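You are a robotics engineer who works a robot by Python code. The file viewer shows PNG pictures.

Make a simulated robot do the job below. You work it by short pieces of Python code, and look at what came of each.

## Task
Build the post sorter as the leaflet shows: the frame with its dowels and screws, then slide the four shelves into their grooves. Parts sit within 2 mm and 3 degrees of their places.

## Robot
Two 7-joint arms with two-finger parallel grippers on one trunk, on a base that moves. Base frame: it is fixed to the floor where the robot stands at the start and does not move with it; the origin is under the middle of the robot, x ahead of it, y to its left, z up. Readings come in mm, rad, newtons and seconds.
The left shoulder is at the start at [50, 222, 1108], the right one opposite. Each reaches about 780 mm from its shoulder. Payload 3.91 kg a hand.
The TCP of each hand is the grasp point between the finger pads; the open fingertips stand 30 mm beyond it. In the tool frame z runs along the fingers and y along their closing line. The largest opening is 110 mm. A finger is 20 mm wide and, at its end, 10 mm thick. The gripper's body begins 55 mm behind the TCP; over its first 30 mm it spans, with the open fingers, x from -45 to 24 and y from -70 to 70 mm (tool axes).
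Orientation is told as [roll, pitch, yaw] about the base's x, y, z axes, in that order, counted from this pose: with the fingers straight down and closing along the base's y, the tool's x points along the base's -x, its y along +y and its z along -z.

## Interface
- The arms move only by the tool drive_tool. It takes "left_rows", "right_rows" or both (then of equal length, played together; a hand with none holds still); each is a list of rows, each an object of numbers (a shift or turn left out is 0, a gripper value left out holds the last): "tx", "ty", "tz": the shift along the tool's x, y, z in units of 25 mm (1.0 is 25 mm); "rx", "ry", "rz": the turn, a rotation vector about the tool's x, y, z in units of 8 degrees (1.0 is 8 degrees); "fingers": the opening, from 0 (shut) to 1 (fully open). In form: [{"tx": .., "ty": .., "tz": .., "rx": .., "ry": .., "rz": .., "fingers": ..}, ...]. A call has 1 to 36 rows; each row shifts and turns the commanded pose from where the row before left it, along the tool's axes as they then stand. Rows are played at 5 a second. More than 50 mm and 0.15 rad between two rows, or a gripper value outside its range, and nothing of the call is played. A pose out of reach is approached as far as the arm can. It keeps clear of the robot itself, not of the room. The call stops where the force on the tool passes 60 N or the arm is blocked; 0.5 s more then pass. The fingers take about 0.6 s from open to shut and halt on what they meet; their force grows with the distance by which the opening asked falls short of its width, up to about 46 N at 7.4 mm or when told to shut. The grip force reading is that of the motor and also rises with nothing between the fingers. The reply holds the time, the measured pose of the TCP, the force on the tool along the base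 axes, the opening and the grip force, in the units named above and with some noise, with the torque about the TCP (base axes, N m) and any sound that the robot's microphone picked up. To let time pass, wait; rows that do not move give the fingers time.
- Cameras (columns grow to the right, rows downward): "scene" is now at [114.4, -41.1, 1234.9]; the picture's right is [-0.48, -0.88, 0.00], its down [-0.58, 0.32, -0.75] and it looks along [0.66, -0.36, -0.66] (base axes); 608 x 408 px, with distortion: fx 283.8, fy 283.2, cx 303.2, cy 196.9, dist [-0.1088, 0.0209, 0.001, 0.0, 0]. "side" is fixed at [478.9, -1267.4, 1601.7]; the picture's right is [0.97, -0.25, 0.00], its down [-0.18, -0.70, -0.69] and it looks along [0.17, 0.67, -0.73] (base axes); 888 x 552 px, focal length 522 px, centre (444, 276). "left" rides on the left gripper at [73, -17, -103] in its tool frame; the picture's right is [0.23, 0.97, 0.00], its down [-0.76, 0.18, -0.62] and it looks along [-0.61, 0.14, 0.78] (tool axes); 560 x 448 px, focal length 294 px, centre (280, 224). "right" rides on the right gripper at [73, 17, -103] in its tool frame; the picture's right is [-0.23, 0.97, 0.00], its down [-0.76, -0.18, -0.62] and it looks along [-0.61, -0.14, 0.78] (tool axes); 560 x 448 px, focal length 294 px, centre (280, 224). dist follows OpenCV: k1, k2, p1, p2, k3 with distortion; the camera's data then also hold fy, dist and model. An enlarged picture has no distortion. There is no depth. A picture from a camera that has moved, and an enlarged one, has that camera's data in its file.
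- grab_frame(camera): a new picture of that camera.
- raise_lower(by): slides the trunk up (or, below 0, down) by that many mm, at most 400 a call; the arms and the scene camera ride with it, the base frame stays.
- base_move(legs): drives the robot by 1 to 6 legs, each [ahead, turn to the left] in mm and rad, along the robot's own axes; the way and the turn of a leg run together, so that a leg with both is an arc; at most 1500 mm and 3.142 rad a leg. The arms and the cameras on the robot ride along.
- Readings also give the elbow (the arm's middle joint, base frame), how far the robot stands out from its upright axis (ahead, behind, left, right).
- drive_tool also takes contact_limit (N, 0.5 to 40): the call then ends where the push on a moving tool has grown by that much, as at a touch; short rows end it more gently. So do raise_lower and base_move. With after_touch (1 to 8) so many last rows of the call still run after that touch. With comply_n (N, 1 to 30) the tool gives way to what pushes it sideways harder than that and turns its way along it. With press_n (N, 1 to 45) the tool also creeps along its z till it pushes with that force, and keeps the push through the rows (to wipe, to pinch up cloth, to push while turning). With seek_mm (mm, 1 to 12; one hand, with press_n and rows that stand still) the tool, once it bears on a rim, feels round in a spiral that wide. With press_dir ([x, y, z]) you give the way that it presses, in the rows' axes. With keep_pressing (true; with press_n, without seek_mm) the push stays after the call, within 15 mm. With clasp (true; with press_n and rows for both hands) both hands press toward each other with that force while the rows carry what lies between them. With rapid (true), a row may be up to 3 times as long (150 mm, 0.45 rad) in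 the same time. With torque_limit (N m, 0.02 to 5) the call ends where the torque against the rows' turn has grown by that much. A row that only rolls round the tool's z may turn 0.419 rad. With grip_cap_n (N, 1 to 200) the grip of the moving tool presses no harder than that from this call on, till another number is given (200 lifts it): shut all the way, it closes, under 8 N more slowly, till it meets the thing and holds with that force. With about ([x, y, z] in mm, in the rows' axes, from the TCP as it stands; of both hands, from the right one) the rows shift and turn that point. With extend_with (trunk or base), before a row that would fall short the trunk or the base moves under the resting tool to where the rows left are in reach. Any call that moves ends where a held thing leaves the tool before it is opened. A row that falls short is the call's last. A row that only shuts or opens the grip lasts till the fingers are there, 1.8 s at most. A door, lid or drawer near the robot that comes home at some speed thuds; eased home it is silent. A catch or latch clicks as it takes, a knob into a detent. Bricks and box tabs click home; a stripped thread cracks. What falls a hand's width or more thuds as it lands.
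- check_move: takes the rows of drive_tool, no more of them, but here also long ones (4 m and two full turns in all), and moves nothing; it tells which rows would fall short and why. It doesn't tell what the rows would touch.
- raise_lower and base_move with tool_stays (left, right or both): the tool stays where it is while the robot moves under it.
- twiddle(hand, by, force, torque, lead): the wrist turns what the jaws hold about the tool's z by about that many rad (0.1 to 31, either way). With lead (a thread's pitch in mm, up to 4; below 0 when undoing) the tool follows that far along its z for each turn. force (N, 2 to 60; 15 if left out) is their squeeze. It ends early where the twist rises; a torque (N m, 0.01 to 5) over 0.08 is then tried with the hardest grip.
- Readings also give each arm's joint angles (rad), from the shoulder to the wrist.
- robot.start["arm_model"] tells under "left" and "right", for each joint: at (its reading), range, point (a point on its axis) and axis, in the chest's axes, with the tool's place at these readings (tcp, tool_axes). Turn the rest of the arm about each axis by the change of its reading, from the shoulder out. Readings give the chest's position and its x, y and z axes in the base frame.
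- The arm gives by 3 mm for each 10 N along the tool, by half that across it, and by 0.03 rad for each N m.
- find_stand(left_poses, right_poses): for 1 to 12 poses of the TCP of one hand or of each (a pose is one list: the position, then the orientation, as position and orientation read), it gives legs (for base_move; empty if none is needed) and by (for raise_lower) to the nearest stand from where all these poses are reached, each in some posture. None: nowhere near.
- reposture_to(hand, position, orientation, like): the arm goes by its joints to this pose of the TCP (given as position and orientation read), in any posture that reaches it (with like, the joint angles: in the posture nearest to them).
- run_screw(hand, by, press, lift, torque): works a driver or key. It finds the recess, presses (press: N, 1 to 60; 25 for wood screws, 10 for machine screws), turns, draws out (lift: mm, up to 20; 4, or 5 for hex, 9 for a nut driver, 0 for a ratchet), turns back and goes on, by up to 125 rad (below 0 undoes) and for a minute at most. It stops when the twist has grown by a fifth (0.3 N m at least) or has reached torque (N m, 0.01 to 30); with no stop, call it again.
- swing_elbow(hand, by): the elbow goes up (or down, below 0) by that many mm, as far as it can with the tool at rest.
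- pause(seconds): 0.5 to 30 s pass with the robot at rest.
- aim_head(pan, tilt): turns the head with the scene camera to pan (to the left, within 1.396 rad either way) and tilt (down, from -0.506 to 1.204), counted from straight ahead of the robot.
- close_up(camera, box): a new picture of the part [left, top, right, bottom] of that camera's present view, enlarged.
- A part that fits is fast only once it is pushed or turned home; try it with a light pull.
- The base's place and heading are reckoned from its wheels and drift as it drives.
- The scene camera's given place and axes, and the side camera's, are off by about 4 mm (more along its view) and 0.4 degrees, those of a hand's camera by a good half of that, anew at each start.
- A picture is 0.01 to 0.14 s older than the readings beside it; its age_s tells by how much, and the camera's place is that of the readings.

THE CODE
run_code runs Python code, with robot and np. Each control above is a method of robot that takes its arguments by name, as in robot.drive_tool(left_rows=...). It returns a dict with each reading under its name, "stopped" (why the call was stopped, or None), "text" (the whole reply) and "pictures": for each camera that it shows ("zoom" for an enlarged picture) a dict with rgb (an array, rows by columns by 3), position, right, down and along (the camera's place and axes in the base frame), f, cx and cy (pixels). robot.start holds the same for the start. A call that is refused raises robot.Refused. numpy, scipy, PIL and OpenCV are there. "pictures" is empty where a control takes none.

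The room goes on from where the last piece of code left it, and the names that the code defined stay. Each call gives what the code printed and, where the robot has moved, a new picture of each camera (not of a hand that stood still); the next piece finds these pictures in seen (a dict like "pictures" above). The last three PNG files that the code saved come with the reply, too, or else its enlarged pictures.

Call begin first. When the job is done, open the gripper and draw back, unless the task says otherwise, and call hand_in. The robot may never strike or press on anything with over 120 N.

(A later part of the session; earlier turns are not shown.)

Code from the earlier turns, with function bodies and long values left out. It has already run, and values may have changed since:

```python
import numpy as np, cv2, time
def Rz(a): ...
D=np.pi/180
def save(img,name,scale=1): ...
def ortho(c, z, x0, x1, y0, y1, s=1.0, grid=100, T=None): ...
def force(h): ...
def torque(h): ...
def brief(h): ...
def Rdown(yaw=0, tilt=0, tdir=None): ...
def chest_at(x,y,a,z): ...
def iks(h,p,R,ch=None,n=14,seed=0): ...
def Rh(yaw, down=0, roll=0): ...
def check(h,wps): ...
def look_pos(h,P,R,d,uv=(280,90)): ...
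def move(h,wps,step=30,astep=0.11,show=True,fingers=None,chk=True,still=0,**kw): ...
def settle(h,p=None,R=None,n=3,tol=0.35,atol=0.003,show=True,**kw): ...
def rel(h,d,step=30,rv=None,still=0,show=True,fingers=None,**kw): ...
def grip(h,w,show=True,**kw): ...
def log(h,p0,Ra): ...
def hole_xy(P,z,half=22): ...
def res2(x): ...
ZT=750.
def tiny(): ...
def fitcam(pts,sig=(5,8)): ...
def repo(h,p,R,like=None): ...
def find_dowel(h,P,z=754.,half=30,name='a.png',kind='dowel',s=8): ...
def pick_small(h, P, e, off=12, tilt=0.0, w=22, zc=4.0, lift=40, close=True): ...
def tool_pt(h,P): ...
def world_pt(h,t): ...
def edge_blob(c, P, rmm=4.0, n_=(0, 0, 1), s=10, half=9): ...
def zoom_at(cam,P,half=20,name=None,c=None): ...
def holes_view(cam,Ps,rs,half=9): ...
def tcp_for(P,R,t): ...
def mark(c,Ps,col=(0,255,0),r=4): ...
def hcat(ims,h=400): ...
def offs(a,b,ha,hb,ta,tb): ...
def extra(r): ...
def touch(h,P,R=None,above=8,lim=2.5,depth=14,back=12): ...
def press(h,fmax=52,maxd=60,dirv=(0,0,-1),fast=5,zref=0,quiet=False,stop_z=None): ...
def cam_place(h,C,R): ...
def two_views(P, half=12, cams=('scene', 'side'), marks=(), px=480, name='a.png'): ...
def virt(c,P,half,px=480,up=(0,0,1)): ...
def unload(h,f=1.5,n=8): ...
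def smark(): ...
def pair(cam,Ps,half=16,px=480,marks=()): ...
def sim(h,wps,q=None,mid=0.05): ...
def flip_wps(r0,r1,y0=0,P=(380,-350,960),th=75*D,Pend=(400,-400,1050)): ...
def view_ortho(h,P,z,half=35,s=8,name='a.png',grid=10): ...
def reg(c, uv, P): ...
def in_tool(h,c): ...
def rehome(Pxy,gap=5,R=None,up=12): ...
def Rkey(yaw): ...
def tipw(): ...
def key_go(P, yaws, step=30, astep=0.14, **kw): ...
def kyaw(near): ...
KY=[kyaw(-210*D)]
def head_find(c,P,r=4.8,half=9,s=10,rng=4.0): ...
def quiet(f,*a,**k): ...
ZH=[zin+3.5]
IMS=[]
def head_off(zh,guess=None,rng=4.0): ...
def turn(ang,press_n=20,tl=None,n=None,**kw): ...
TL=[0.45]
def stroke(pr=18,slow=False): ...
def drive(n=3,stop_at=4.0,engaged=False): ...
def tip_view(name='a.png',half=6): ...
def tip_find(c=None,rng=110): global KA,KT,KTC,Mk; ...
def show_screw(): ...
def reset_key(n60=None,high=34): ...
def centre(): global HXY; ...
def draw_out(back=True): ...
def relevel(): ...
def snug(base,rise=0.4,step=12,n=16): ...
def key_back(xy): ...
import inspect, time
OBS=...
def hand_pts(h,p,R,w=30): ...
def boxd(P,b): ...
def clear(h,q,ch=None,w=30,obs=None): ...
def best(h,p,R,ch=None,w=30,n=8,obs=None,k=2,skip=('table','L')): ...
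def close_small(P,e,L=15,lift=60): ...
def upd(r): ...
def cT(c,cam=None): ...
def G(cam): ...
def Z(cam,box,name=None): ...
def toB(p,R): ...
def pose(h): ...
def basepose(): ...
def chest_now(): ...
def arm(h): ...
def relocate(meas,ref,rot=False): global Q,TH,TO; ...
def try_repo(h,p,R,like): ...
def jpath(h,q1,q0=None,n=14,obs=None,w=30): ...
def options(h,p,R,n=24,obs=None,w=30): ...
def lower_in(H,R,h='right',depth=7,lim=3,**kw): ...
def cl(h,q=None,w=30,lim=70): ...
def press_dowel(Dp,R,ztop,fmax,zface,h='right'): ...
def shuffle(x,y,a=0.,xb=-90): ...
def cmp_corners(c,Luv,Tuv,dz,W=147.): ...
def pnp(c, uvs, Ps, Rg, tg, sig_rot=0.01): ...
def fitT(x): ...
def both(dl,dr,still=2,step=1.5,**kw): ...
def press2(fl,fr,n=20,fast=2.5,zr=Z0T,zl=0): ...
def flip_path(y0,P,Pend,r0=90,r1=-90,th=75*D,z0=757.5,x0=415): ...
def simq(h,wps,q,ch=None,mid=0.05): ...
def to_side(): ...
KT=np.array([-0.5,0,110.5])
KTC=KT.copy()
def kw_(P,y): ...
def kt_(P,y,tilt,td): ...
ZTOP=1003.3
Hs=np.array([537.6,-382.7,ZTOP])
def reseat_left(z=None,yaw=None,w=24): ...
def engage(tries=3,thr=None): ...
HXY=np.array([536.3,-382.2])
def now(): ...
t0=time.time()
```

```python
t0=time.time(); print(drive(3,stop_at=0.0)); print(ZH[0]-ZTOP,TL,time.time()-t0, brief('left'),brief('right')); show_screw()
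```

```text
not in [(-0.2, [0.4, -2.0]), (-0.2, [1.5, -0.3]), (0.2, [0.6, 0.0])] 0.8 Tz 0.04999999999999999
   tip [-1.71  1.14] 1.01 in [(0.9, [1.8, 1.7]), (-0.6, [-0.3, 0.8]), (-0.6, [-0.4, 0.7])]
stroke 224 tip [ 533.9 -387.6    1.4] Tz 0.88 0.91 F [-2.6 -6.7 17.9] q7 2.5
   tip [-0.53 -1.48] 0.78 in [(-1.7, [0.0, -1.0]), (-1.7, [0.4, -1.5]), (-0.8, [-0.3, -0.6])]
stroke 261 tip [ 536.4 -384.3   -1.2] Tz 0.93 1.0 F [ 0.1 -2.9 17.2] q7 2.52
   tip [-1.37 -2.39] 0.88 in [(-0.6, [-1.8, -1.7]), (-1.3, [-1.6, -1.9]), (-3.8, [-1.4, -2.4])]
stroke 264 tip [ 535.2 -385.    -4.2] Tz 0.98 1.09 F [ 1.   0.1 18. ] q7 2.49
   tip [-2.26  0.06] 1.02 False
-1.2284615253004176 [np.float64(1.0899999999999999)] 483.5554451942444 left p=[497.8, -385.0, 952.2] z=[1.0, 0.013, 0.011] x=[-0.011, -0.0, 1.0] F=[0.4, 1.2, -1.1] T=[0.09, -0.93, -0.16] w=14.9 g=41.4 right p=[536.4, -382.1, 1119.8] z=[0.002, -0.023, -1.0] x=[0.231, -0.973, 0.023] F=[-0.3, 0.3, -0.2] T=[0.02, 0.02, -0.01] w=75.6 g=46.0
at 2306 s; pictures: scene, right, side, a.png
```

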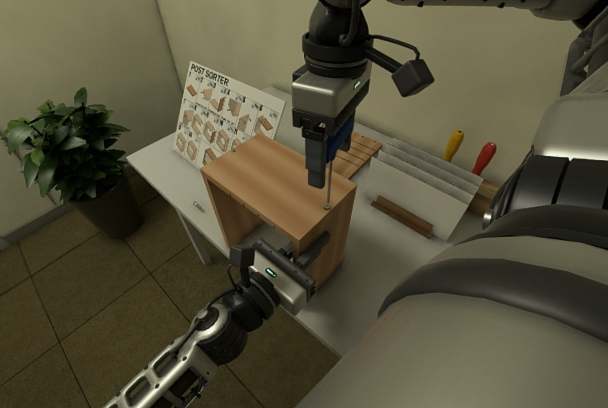

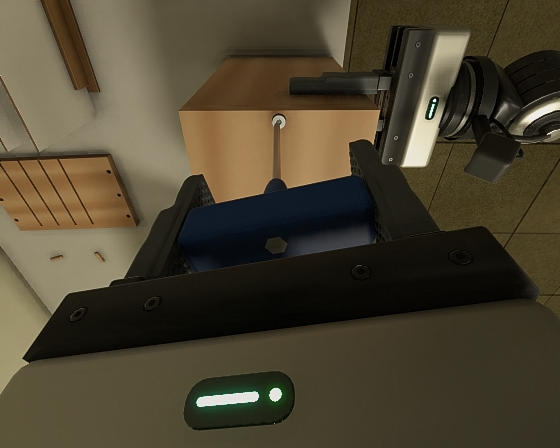

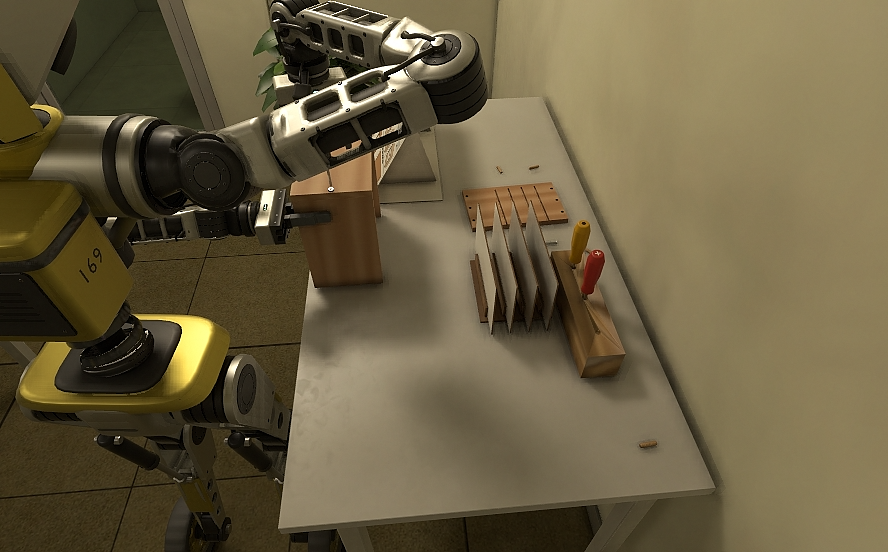

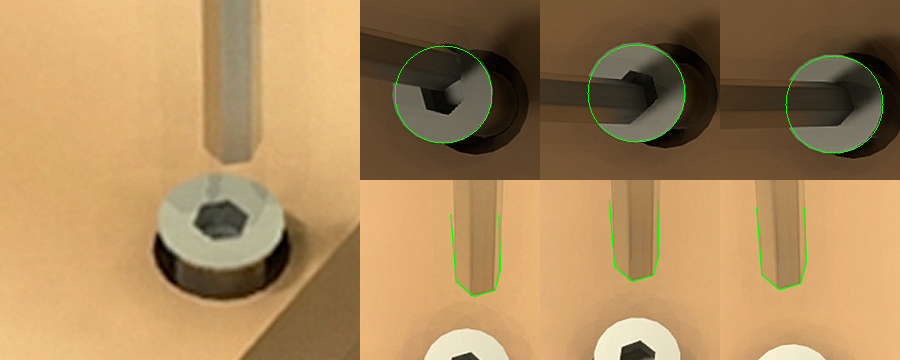

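```python
t0=time.time(); print(drive(1,stop_at=4.0)); print(ZH[0]-ZTOP,TL,time.time()-t0, brief('left'),brief('right')); show_screw()
```

```text
in [(-1.4, [0.7, 0.5]), (-1.6, [0.9, -0.8]), (-1.6, [1.0, -1.9])]
stroke 265 tip [ 534.2 -386.    -7.4] Tz 1.12 1.17 F [-2.3 -4.3 16.8] q7 2.46
   tip [-3.36 -0.93] 0.85 False
-3.8142952237801637 [np.float64(1.1699999999999997)] 210.1222755908966 left p=[497.1, -384.6, 951.6] z=[1.0, 0.01, 0.013] x=[-0.013, -0.0, 1.0] F=[0.9, 1.0, -0.2] T=[0.1, -0.91, 0.09] w=14.9 g=41.6 right p=[534.8, -383.5, 1116.9] z=[-0.001, -0.03, -1.0] x=[0.21, -0.977, 0.029] F=[-0.5, -1.4, -1.0] T=[0.0, -0.02, 0.0] w=75.6 g=45.5
at 2349 s; pictures: scene, side, a.png
```

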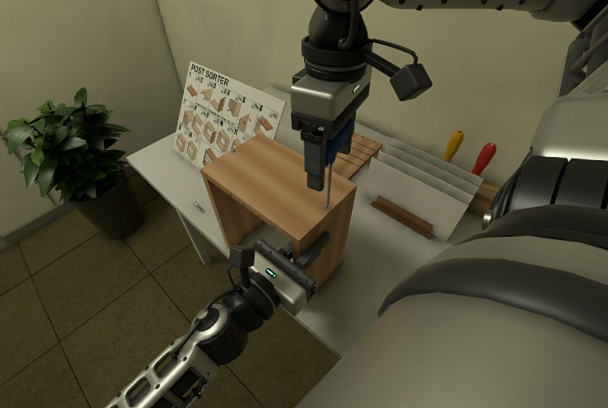

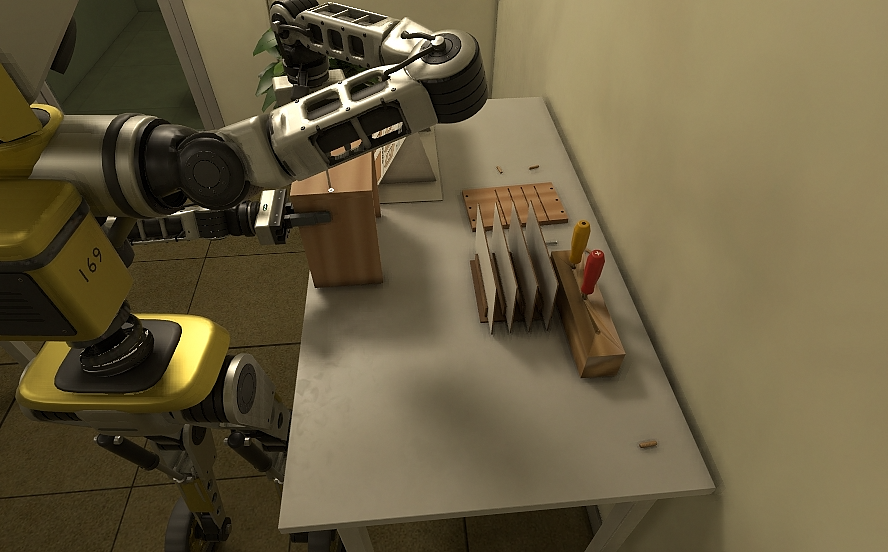

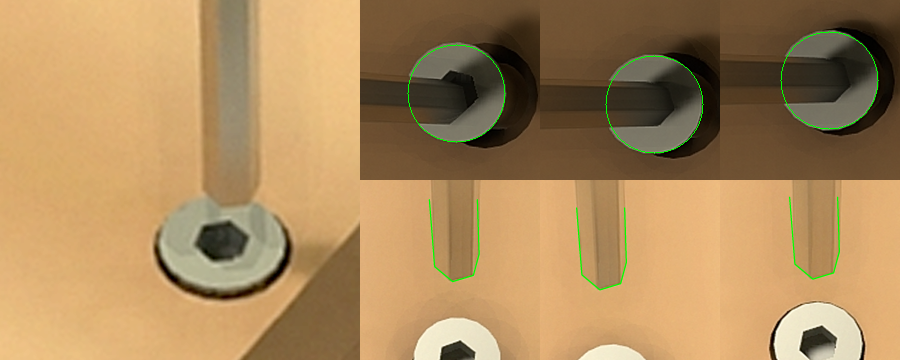

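```python
t0=time.time(); ok=engage(); print(ok,torque('right'))
if ok: snug(1.17,rise=0.42,step=12,n=18)
print(time.time()-t0, brief('left'),brief('right')); show_screw()
```

```text
not in [(-0.9, [-1.0, 0.9]), (-1.7, [1.5, -0.3]), (-0.8, [-0.2, -1.2])] -1.6 Tz 0.039999999999999994
   tip [-3.01 -0.9 ] 0.84 in [(-1.5, [1.3, 0.7]), (-1.5, [1.2, 0.6]), (-0.0, [-0.7, 0.7])]
True [-0.37 -0.13  1.17]
['stopped in row 4 (right hand): the torque grew by the amount asked; the commanded pose is now the measured one']
snug [(12, 1.19), (0, 1.18), (-12, 1.21), (-23, 1.19), (-36, 1.19), (-47, 1.39), (-53, 0.25)]
184.62614607810974 left p=[497.6, -385.1, 952.4] z=[1.0, -0.026, 0.016] x=[-0.016, 0.001, 1.0] F=[-0.6, 0.7, 1.0] T=[-0.0, 0.87, -0.56] w=14.9 g=41.7 right p=[536.7, -384.7, 1106.3] z=[-0.011, 0.014, -1.0] x=[-0.598, 0.802, 0.018] F=[0.5, -0.2, 0.2] T=[-0.02, -0.02, 0.25] w=75.6 g=45.9
at 2385 s; pictures: scene, right, left, side, a.png
```

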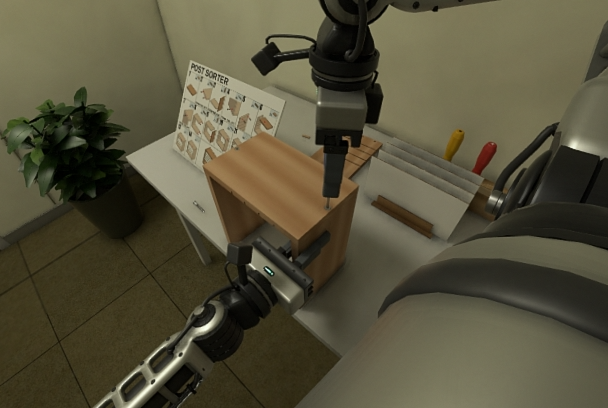

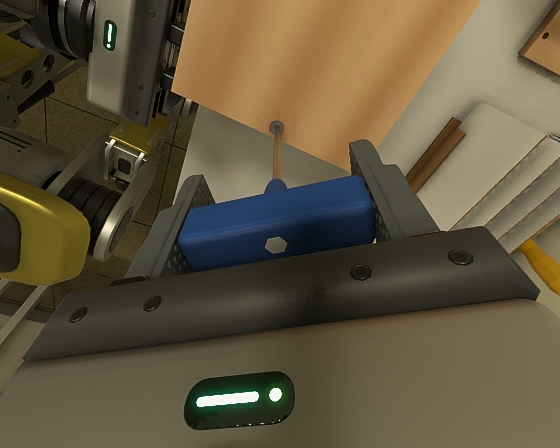

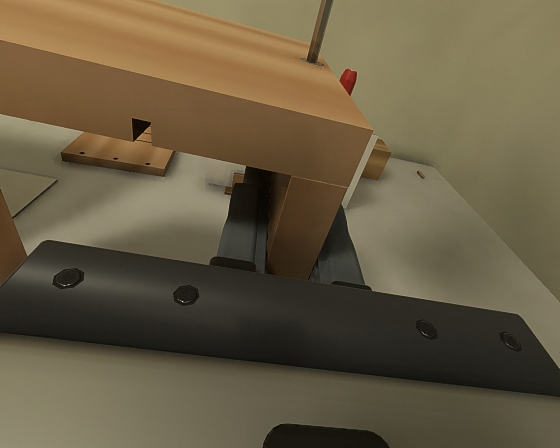

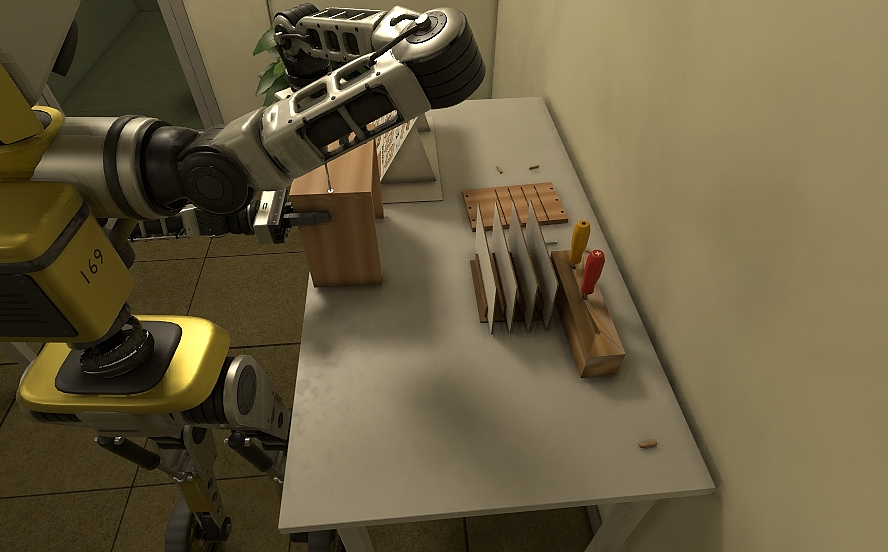

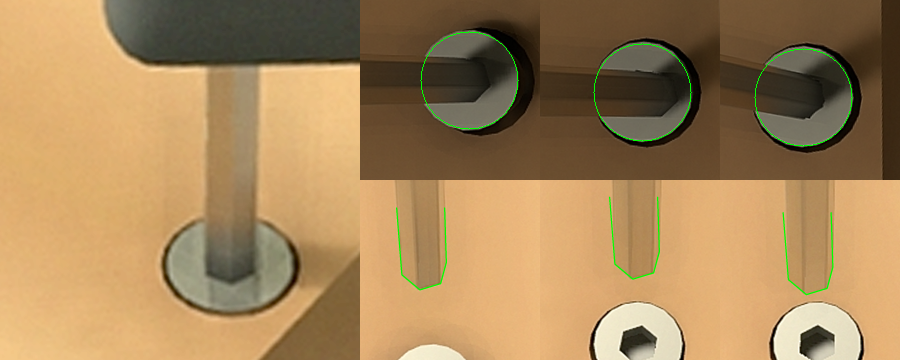

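```python
draw_out(back=False); print(ZH[0]-ZTOP)
quiet(rel,'right',[0,0,45],step=10); KY[0]=kyaw(-53*D); key_go([*HXY,1075],-60*D)
im,s_=tip_find(rng=130); print(KT,s_)
vs=two_views(Hs+[0,0,0],12,cams=('scene','left'),name='b.png')
grip('left',45); rel('left',[-100,0,0],step=12,show=False)
wps=[kt_([650,-330,1080],-90,15,60),kt_([800,-430,1020],-140,25,30),kt_([880,-600,980],-200,20,10),kw_([960,-640,900],-260),kw_([1014,-619,860],-270)]
print(check('right',wps)['text'])
```

```text
-4.034887044193852
[ -0.45   0.16 110.5 ] 0.7354406557859877
left p=[496.2, -386.2, 951.0] z=[1.0, -0.017, 0.016] x=[-0.016, 0.001, 1.0] F=[0.1, 0.8, 0.2] T=[0.04, 0.06, -0.01] w=45.0 g=0.1
every row is in reach
at 2393 s; pictures: scene, right, left, side, b.png
```

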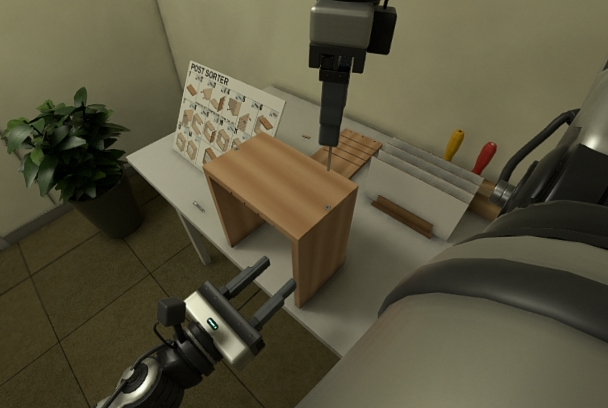

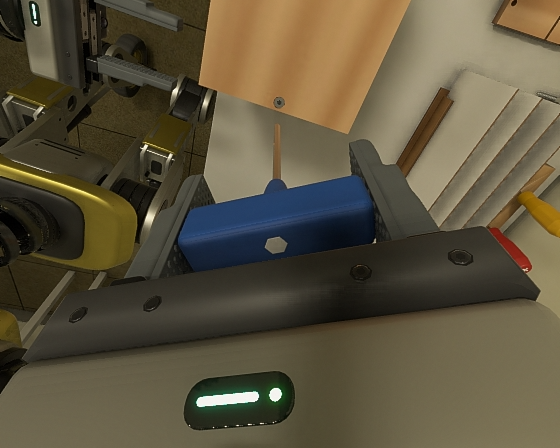

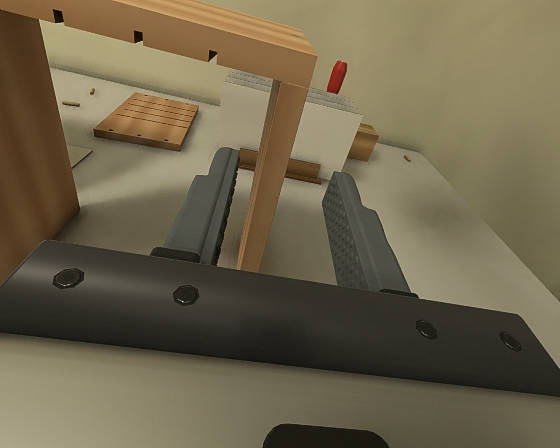

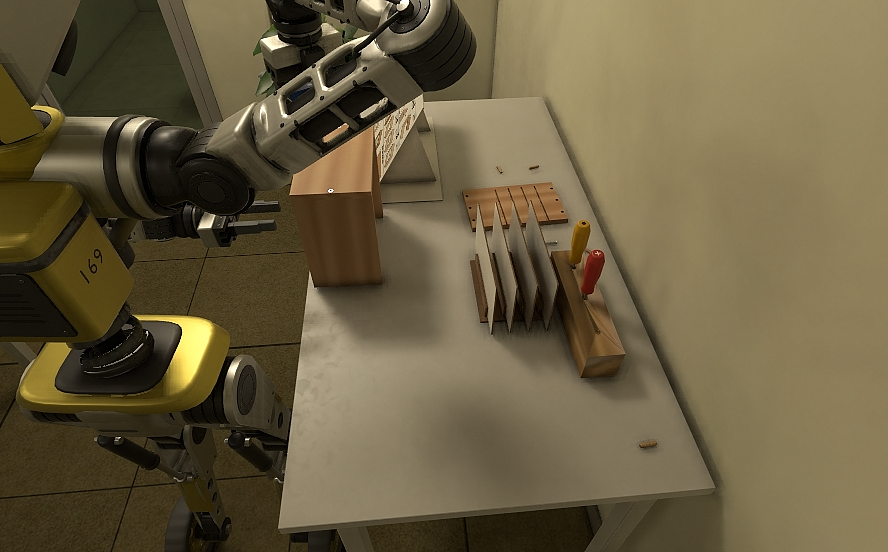

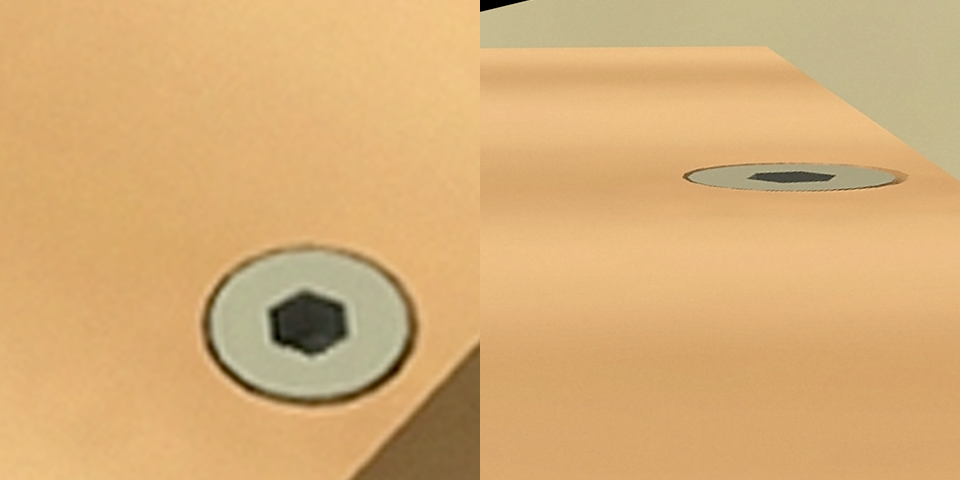

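```python
move('right',wps,astep=0.13); arm('right'); KY[0]=kyaw(-270*D)
r=upd(robot.raise_lower(by=-30)); 
im,s_=tip_find(rng=130); print(KT,s_,tipw())
key_go([1014.5,-628,845],-270*D)
c,im,p2w=view_ortho('right',[1014.5,-619],817,half=20,s=12,grid=5)
```

```text
right p=[1015.1, -617.0, 971.0] z=[0.006, -0.01, -1.0] x=[0.002, -1.0, 0.01] F=[-0.1, -0.0, 0.3] T=[-0.0, 0.01, -0.01] w=75.6 g=45.6
right q [ 1.09  1.75 -1.7   0.67 -1.04  1.28  1.87] elbow [ 745. -681. 1233.]
[ -1.6   -0.74 110.5 ] 0.9568446106809112 [1017.38 -615.48  831.49]
at 2401 s; pictures: scene, right, left, side, a.png
```

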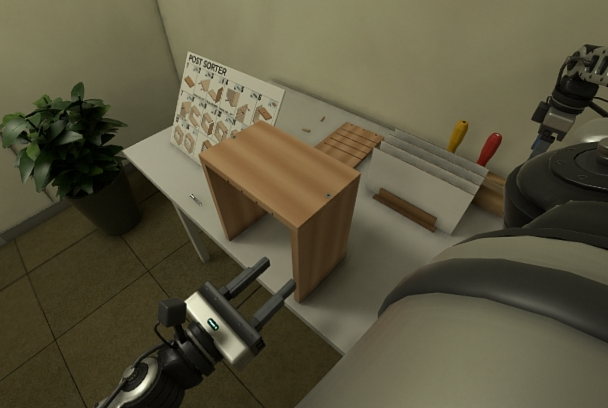

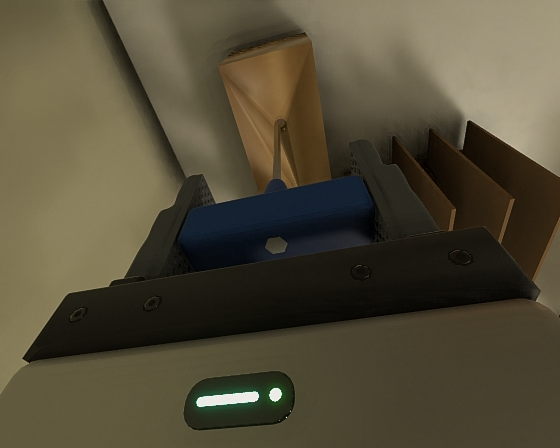

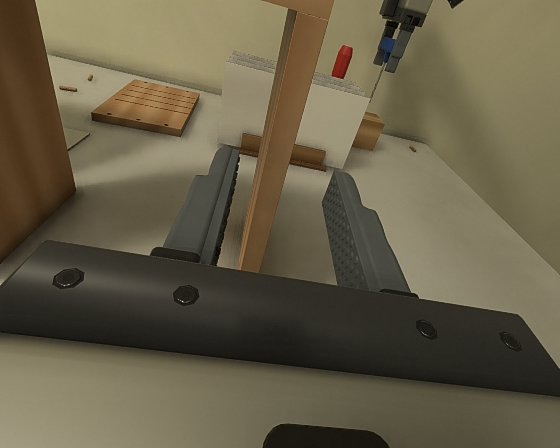

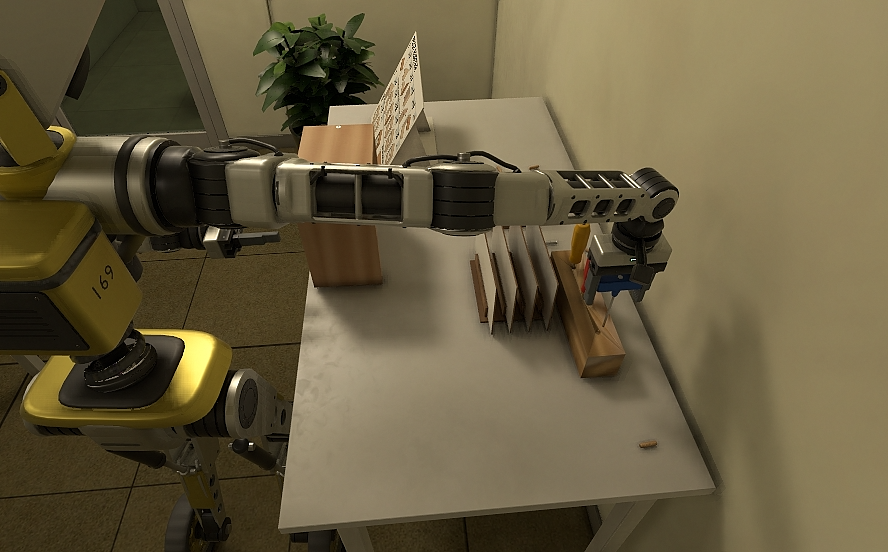

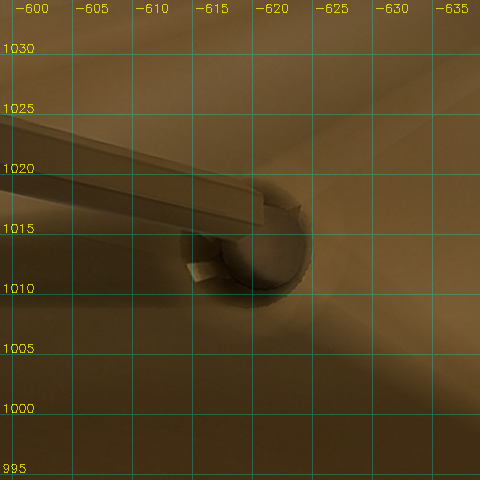

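```python
ok=key_back([1014.3,-619.5]); print(ok)
if ok:
    grip('right',100); rel('right',[0,0,90],step=10)
    move('right',[([960,-720,950],Rdown(-260*D))]); arm('right')
    c,im,p2w=view_ortho('right',[1050,-815],754,half=50,s=5)
```

```text
settled 2 err [ 2.    0.95 -0.29] 0.0065
STOP stopped in row 8 (right hand): the force on the tool changed by as much as was asked; the commanded pose now lies on the row's line, as far along as the tool got
right p=[1011.8, -619.1, 916.2] z=[0.003, -0.021, -1.0] x=[-0.001, -1.0, 0.021] F=[0.6, 0.7, 1.6] T=[0.03, -0.03, -0.04] w=75.6 g=46.1
[1012.85 -619.8   805.69]
False
at 2406 s; pictures: scene, right, side
```

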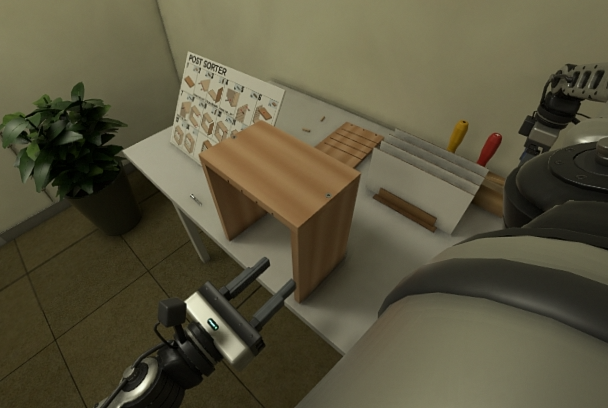

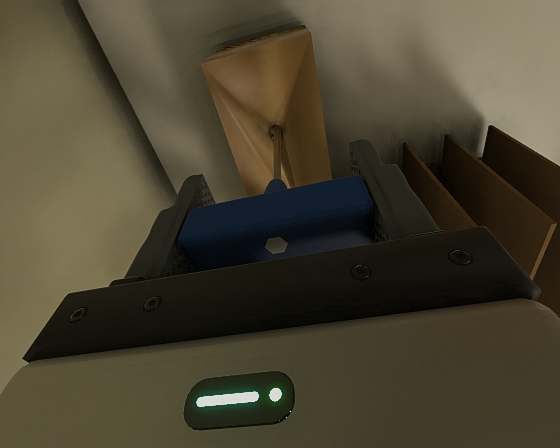

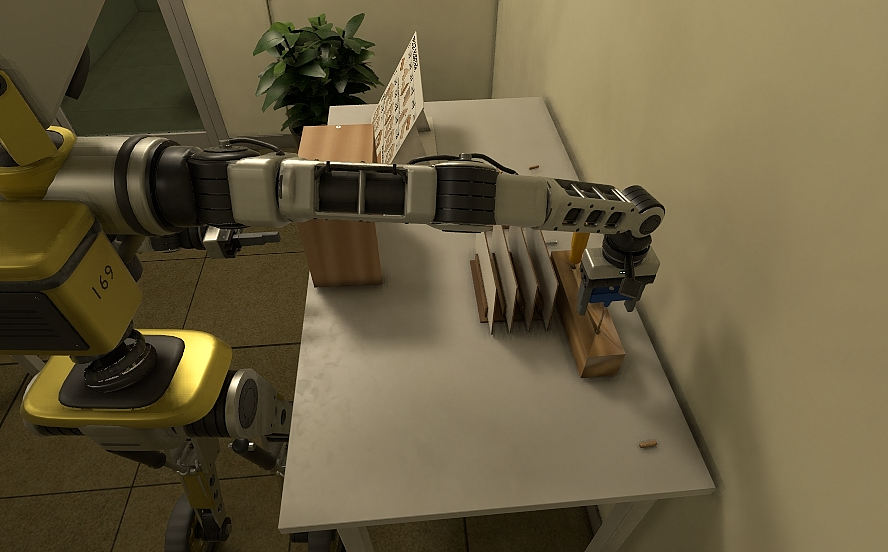

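```python
rel('right',[1.5,0.3,1],step=1,still=1,show=False)
for i in range(3):
    d=tipw()[2]-748
    r=rel('right',[0,0,-d],step=2.5,contact_limit=3.5,comply_n=1.5); print(tipw())
    if tipw()[2]<757: break
```

```text
right p=[1013.4, -618.8, 859.3] z=[-0.006, -0.024, -1.0] x=[-0.001, -1.0, 0.024] F=[0.9, -0.2, 0.0] T=[0.01, 0.0, -0.01] w=75.6 g=45.8
[1013.43 -619.84  748.79]
at 2412 s; pictures: scene, right, side
```

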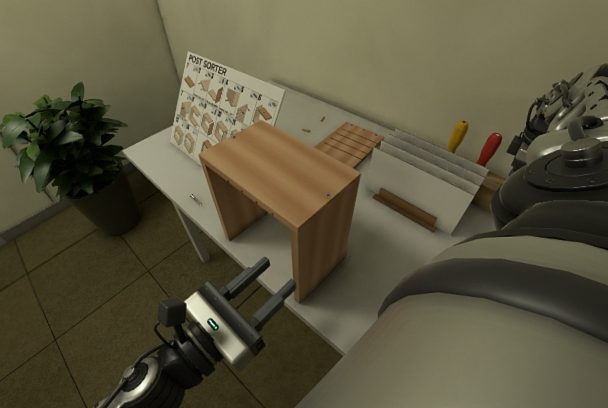

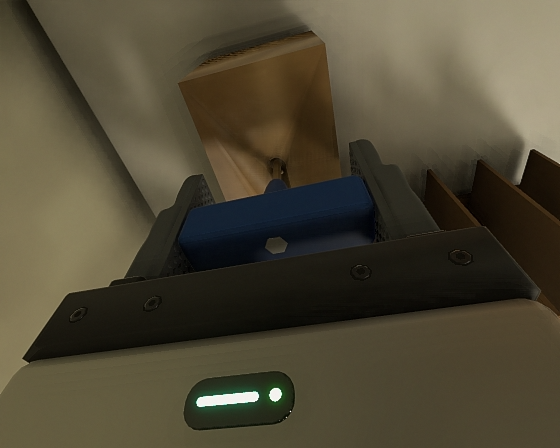

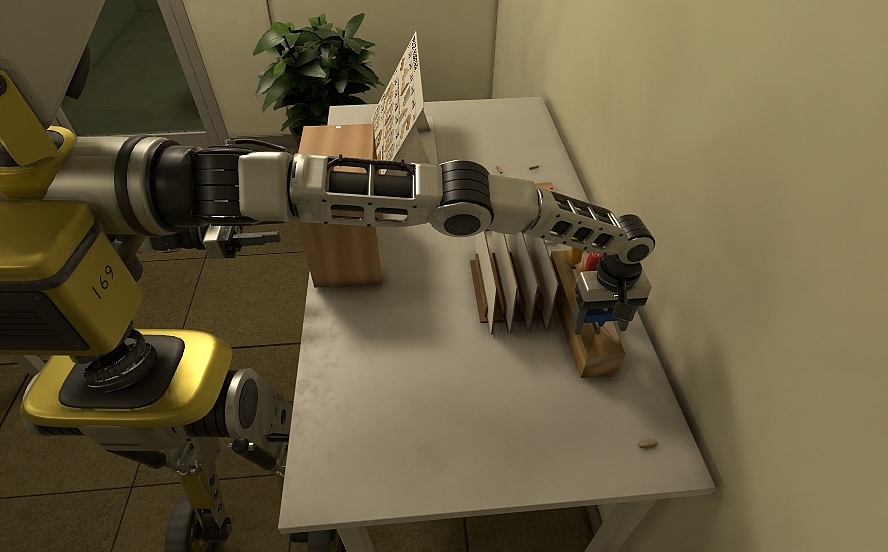

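```python
grip('right',100); rel('right',[0,0,95],step=10)
move('right',[([930,-720,950],Rdown(-250*D))]); arm('right')
OBS['U']=([456,-398,750],[618,-150,1004])
sd=G('side'); save(ortho(sd,754,780,1140,-900,100,1.4,50),'a.png')
def tryp(name,P,yaw,tilts,bases,w=22):
    for b in bases:
        ch=chest_at(b[0],b[1],b[2]*D,b[3])
        for t in tilts:
            R=Rdown(yaw*D,t*D); tcp=np.array([P[0],P[1],750])-30*R[:,2]+[0,0,10*np.sin(t*D)]
            out=[]
            for q in iks('right',tcp,R,ch,n=8):
                c_=clear('right',q,ch,w); m=min(v for k,v in c_.items() if k!='table'); out.append((m,np.round(q,2).tolist(),min((k for k in c_ if k!='table'),key=c_.get)))
            out.sort(key=lambda t:-t[0]); print(name,b,t,out[:1])
tryp('d7',[1045,-815],0,(14,30),[(225,-645,84,1050),(210,-740,84,1050)])
tryp('d5',[1030,9],10,(14,30,45),[(225,-150,84,1200),(225,-80,84,1170)])
tryp('d8',[1090,-329],0,(30,45),[(225,-280,84,1200),(225,-280,84,1150)])
```

```text
right p=[1013.7, -618.8, 861.5] z=[-0.006, -0.024, -1.0] x=[-0.001, -1.0, 0.024] F=[-0.7, 0.4, -0.2] T=[-0.0, 0.01, 0.0] w=100.1 g=0.0
right p=[1013.2, -619.8, 955.6] z=[-0.006, -0.024, -1.0] x=[-0.001, -1.0, 0.024] F=[-0.3, -0.5, 0.4] T=[-0.01, -0.03, 0.01] w=100.1 g=0.1
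right p=[929.2, -720.8, 949.1] z=[0.004, 0.001, -1.0] x=[0.345, -0.939, 0.0] F=[0.2, 0.4, 0.2] T=[0.01, 0.02, 0.01] w=100.1 g=0.0
right q [ 1.1   2.24 -1.81  1.29 -1.07  1.08  1.58] elbow [ 680. -796. 1266.]
d7 (225, -645, 84, 1050) 14 [(66, [-0.73, 1.49, -1.99, 0.42, 1.34, 1.14, 2.55], 'block')]
d7 (225, -645, 84, 1050) 30 [(65, [2.13, 1.42, 1.61, 1.0, -1.46, -0.84, -1.16], 'block')]
d7 (210, -740, 84, 1050) 14 [(66, [1.92, 1.42, 1.96, 0.6, -2.13, -1.0, -0.47], 'block')]
d7 (210, -740, 84, 1050) 30 [(65, [2.16, 1.23, 1.8, 1.1, -1.64, -0.65, -1.04], 'block')]
d5 (225, -150, 84, 1200) 14 []
d5 (225, -150, 84, 1200) 30 [(-4, [0.38, 1.42, -1.32, 0.88, -1.63, 0.39, -2.1], 'lf7')]
d5 (225, -150, 84, 1200) 45 [(-31, [-0.16, 1.38, -0.74, 1.07, 0.41, -0.47, 2.01], 'lf7')]
d5 (225, -80, 84, 1170) 14 [(-26, [-0.41, 1.27, 0.09, 0.66, -1.56, 0.91, -2.81], 'lf7')]
d5 (225, -80, 84, 1170) 30 [(11, [-1.14, 1.78, -0.41, 1.08, 0.55, 0.06, 2.51], 'lf7')]
d5 (225, -80, 84, 1170) 45 [(-56, [-0.77, 0.89, 0.6, 1.25, -2.71, 0.63, -2.03], 'lf6')]
d8 (225, -280, 84, 1200) 30 []
d8 (225, -280, 84, 1200) 45 [(-55, [-0.13, 1.36, -1.5, 0.66, 2.14, 0.15, 0.95], 'rack')]
d8 (225, -280, 84, 1150) 30 [(-30, [0.22, 1.49, -1.98, 0.59, 0.5, 0.41, 2.71], 'rack')]
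d8 (225, -280, 84, 1150) 45 [(-55, [-0.22, 1.56, -1.45, 0.91, 2.32, 0.2, 0.81], 'rack')]
at 2417 s; pictures: scene, right, side, a.png
```

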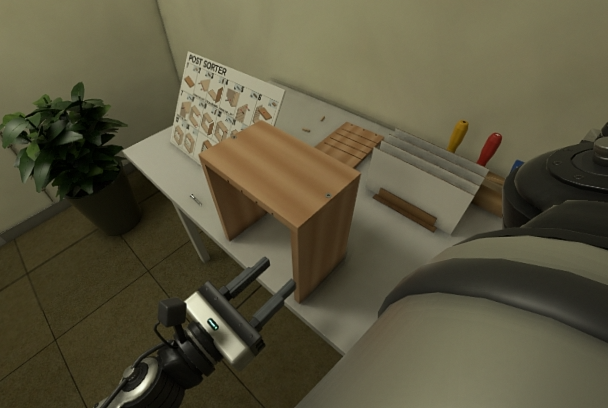

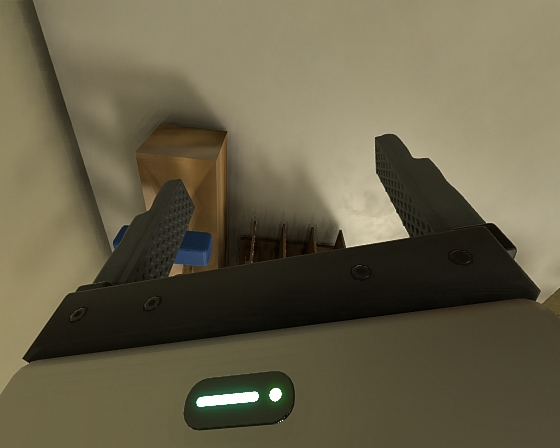

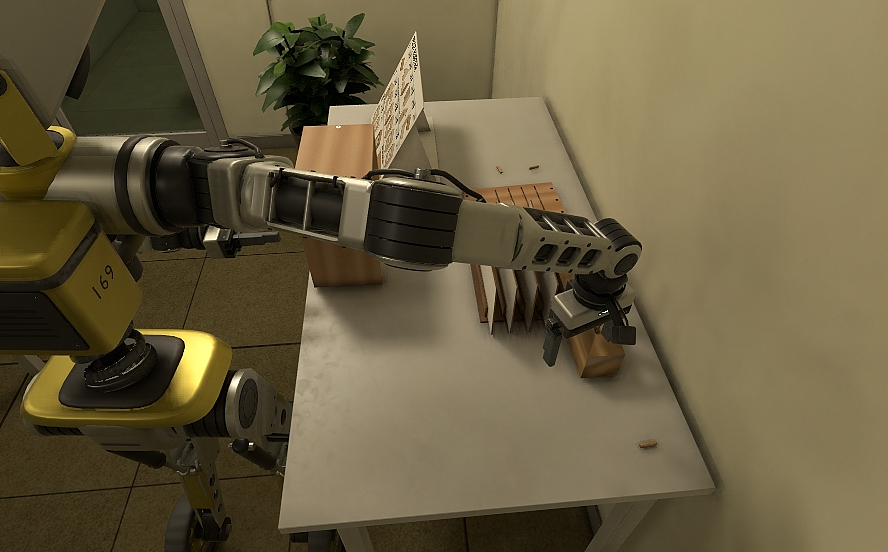

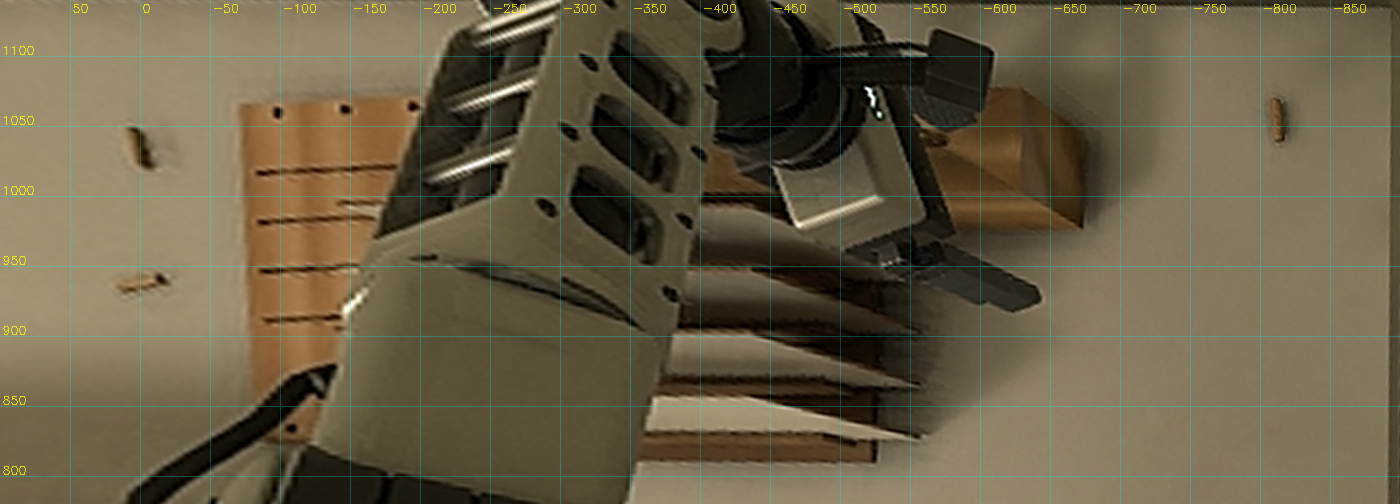

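```python
for i in range(8): OBS['lf%d'%i]=([584+i*19-2,-113,750+i*34.5],[max(584+(i+1)*19+3,775-i*8.6),312,750+(i+1)*34.5+1])
move('left',[([380,-386,1000],Rh(0,0,0))],show=False)
wps=[([900,-760,960],Rdown(-170*D)),([900,-780,960],Rdown(-80*D,10*D,-10*D)),([950,-800,950],Rdown(0,25*D))]
print(check('right',wps)['text']); move('right',wps,astep=0.14,fingers=50/110); arm('right')
r=upd(robot.raise_lower(by=-85)); print(chest_now()[0]); arm('right')
R=Rdown(0,25*D); pl=look_pos('right',[1052,-813,754],R,215,uv=(280,110)); print(pl,check('right',[(pl,R),([1040,-813,781],R)])['text'])
move('right',[(pl,R)]); P7,e7=find_dowel('right',[1052,-813])
```

```text
every row is in reach
right p=[949.8, -799.1, 949.5] z=[0.42, -0.003, -0.907] x=[-0.907, 0.005, -0.421] F=[0.8, 0.2, 0.5] T=[0.01, 0.0, -0.04] w=50.4 g=0.0
right q [ 1.35  2.53 -1.9   1.47 -1.52  0.74 -2.69] elbow [ 612. -866. 1235.]
[ 224.74 -643.01 1108.2 ]
right q [ 1.36  2.52 -1.9   1.46 -1.52  0.74 -2.69] elbow [ 613. -864. 1154.]
[1017.34 -816.36  851.66] right hand would fall short: row 2 (row 2: joint 7 at its end (1 is at the shoulder); short by 56.0 mm and 0.0 rad; another posture of the arm reaches the last pose; with extend_with the robot looks for a place from which the rows are in reach)
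right p=[1017.1, -816.9, 850.1] z=[0.42, 0.006, -0.907] x=[-0.907, -0.002, -0.421] F=[-0.7, -0.4, -0.3] T=[-0.0, -0.04, 0.0] w=50.4 g=0.0
dowel [1056.53 -813.14] dir -175.1 len 33.2 wid 7.8
at 2427 s; pictures: scene, right, left, side, a.png
```

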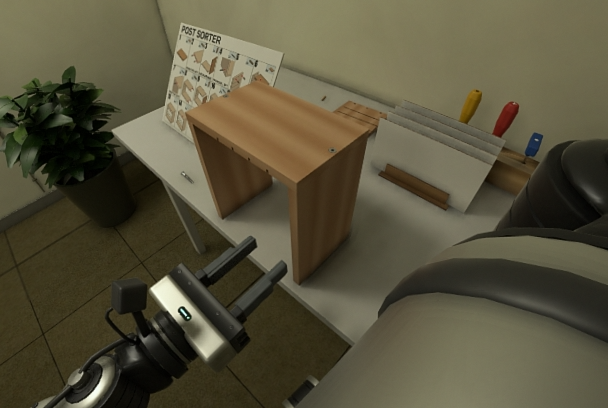

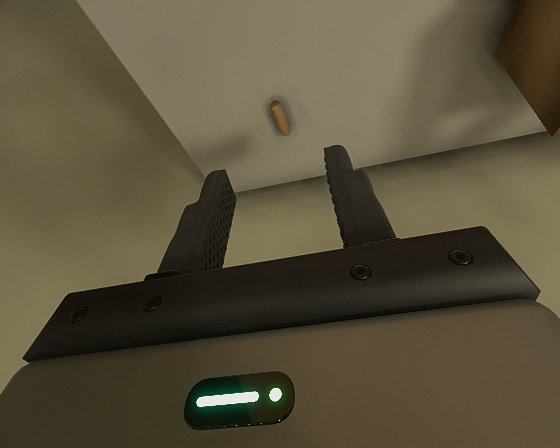

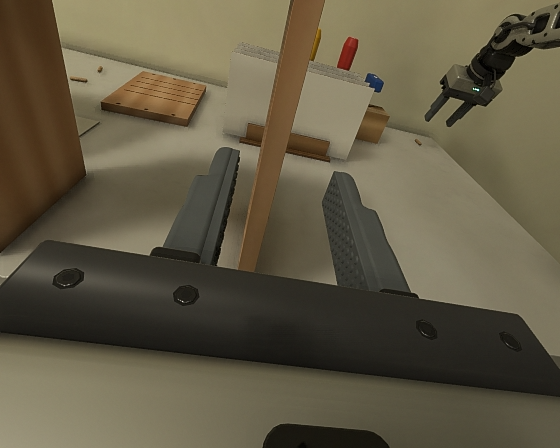

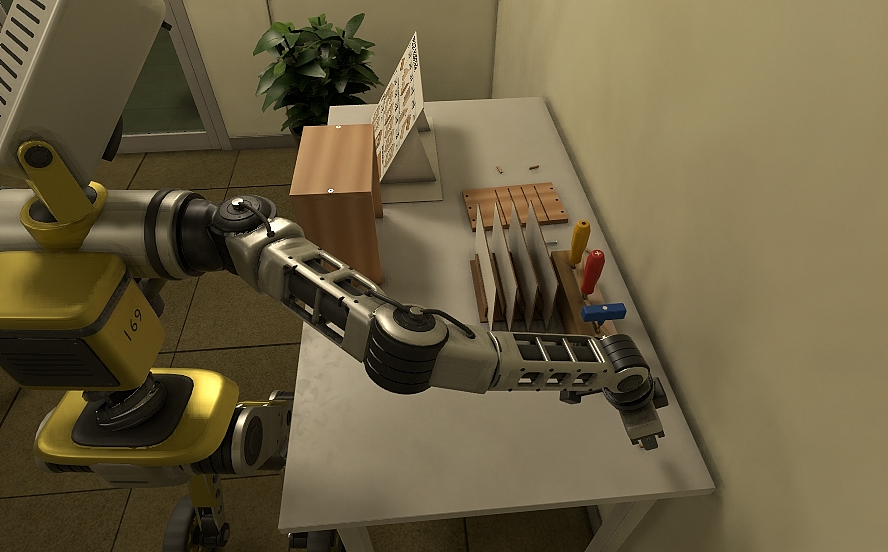

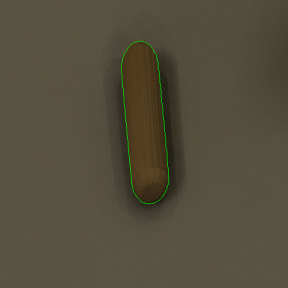

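```python
r=upd(robot.raise_lower(by=-45)); arm('right'); print(brief('right'))
e7=np.array([np.cos(-4*D),np.sin(-4*D),0])
R=Rdown(-4*D,22*D); tcp=np.array([P7[0],P7[1],750])+3*e7-30*R[:,2]+[0,0,10*np.sin(22*D)]
t=check('right',[(tcp+[0,0,22],R),(tcp-[0,0,3],R)])['text']; print(t)
if 'every row' in t:
    pick_small('right',P7,e7,off=-3,tilt=22*D,w=26); TIP,DV=close_small(P7,e7,lift=30)
```

```text
right q [ 1.54  2.32 -1.93  1.01 -1.4   0.83 -3.  ] elbow [ 659. -829. 1061.]
right p=[1016.6, -817.6, 806.3] z=[0.421, 0.004, -0.907] x=[-0.907, -0.002, -0.421] F=[-0.5, 0.2, -0.4] T=[-0.02, -0.0, -0.01] w=50.4 g=0.0
right hand would fall short: row 1, 2 (row 1: joint 7 at its end (1 is at the shoulder); short by 14.0 mm and 0.035 rad; another posture of the arm reaches the last pose; with extend_with the robot looks for a place from which the rows are in reach)
at 2429 s; pictures: scene, right, left, side
```

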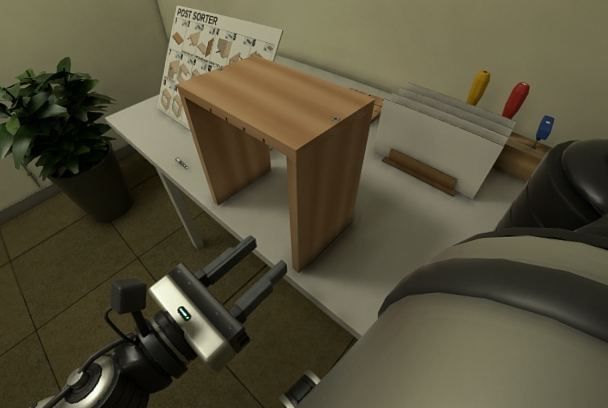

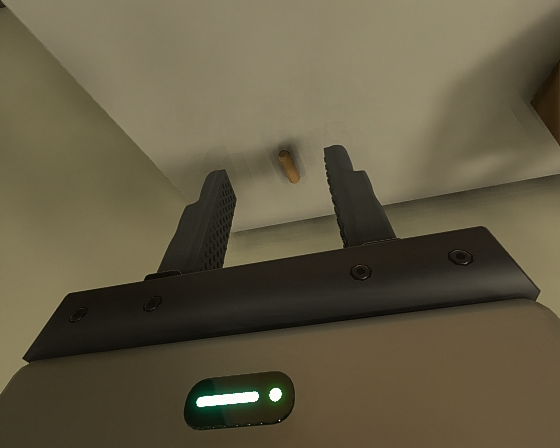

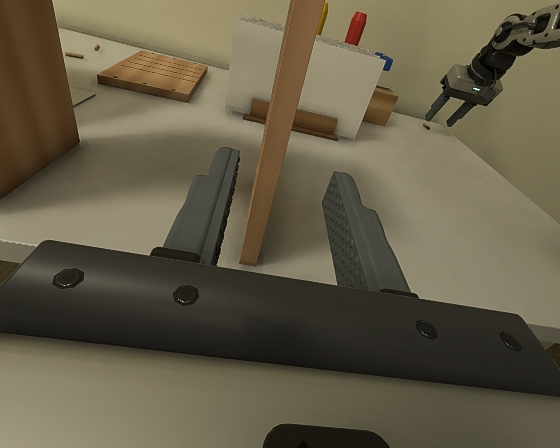

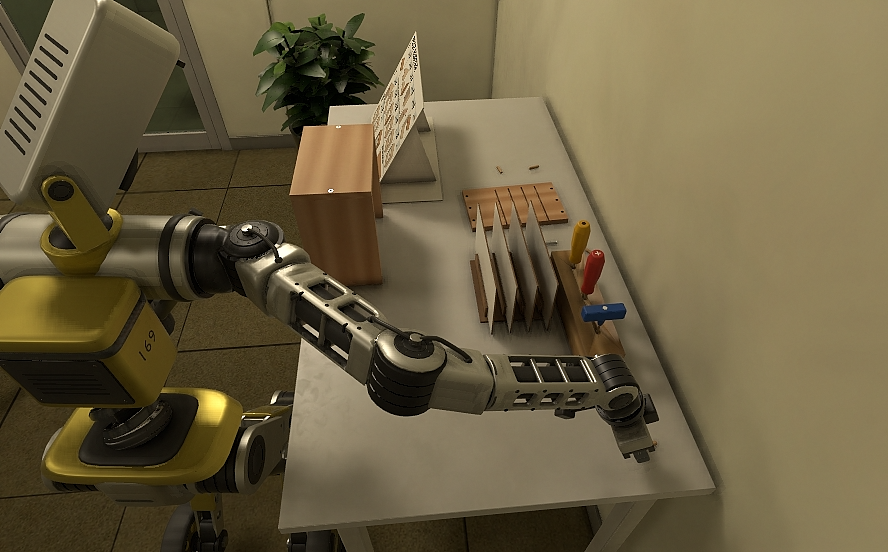

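```python
def pick_any(P,yaw,tilt,flip=False,off=-3,w=26,h='right'):
    e=np.array([np.cos(yaw),np.sin(yaw),0]); R=Rdown(yaw,tilt)@Rz(np.pi if flip else 0)
    tcp=np.array([P[0],P[1],ZT])-off*e-30*R[:,2]+[0,0,10*np.sin(abs(tilt))]
    t=check(h,[(tcp+[0,0,22],R),(tcp-[0,0,3],R)])['text']
    if 'every row' not in t: print(t); return None
    move(h,[(tcp+[0,0,22],R)],fingers=w/110,show=False,step=15)
    settle(h,tcp+[0,0,7],R,n=2,tol=1.2,atol=0.01,show=False); print(cl(h,w=w))
    r=quiet(rel,h,[0,0,-12],step=1.2,contact_limit=1.5); print(brief(h))
    return R
def put_down(P,R,h='right',w=22,up=40):
    tilt=np.arccos(-R[2,2]); tcp=np.array([P[0],P[1],ZT])-30*R[:,2]+[0,0,10*np.sin(tilt)]
    move(h,[(tcp+[0,0,25],R)],show=False,step=20); quiet(rel,h,[0,0,-17],step=4,still=1)
    quiet(rel,h,[0,0,-13],step=1.2,contact_limit=1.5)
    upd(robot.drive_tool(**{h+'_rows':[dict(fingers=float(x/110)) for x in (7,10,13,17,w,w)]}))
    quiet(rel,h,[0,0,up],step=8); print(brief(h))
p,R=pose('right')
move('right',[(p+[0,0,35],R@Rz(90*D)),(p+[10,0,35],R@Rz(175*D))],astep=0.14,show=False); arm('right')
R7=pick_any(P7,5*D,22*D,flip=True)
if R7 is not None:
    zoom_at('right',P7,30,name='c.png'); grip('right',0); rel('right',[0,0,40],step=10)
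```

```text
right q [ 1.25  2.25 -1.97  0.97 -1.01  0.75 -0.06] elbow [ 677. -808. 1113.]
{'table': 8, 'wall': 42}
right p=[1048.9, -814.0, 780.9] z=[0.37, 0.039, -0.928] x=[0.925, 0.084, 0.372] F=[0.4, -0.4, -0.6] T=[0.01, 0.02, -0.01] w=25.9 g=0.1
right p=[1048.8, -813.9, 780.9] z=[0.37, 0.039, -0.928] x=[0.925, 0.084, 0.372] F=[0.6, -0.7, 0.3] T=[-0.01, -0.01, -0.03] w=6.1 g=45.4
right p=[1048.6, -812.9, 822.0] z=[0.37, 0.039, -0.928] x=[0.925, 0.084, 0.372] F=[0.3, -0.6, -1.1] T=[0.01, 0.01, -0.03] w=6.1 g=45.4
at 2440 s; pictures: scene, right, left, side, c.png
```

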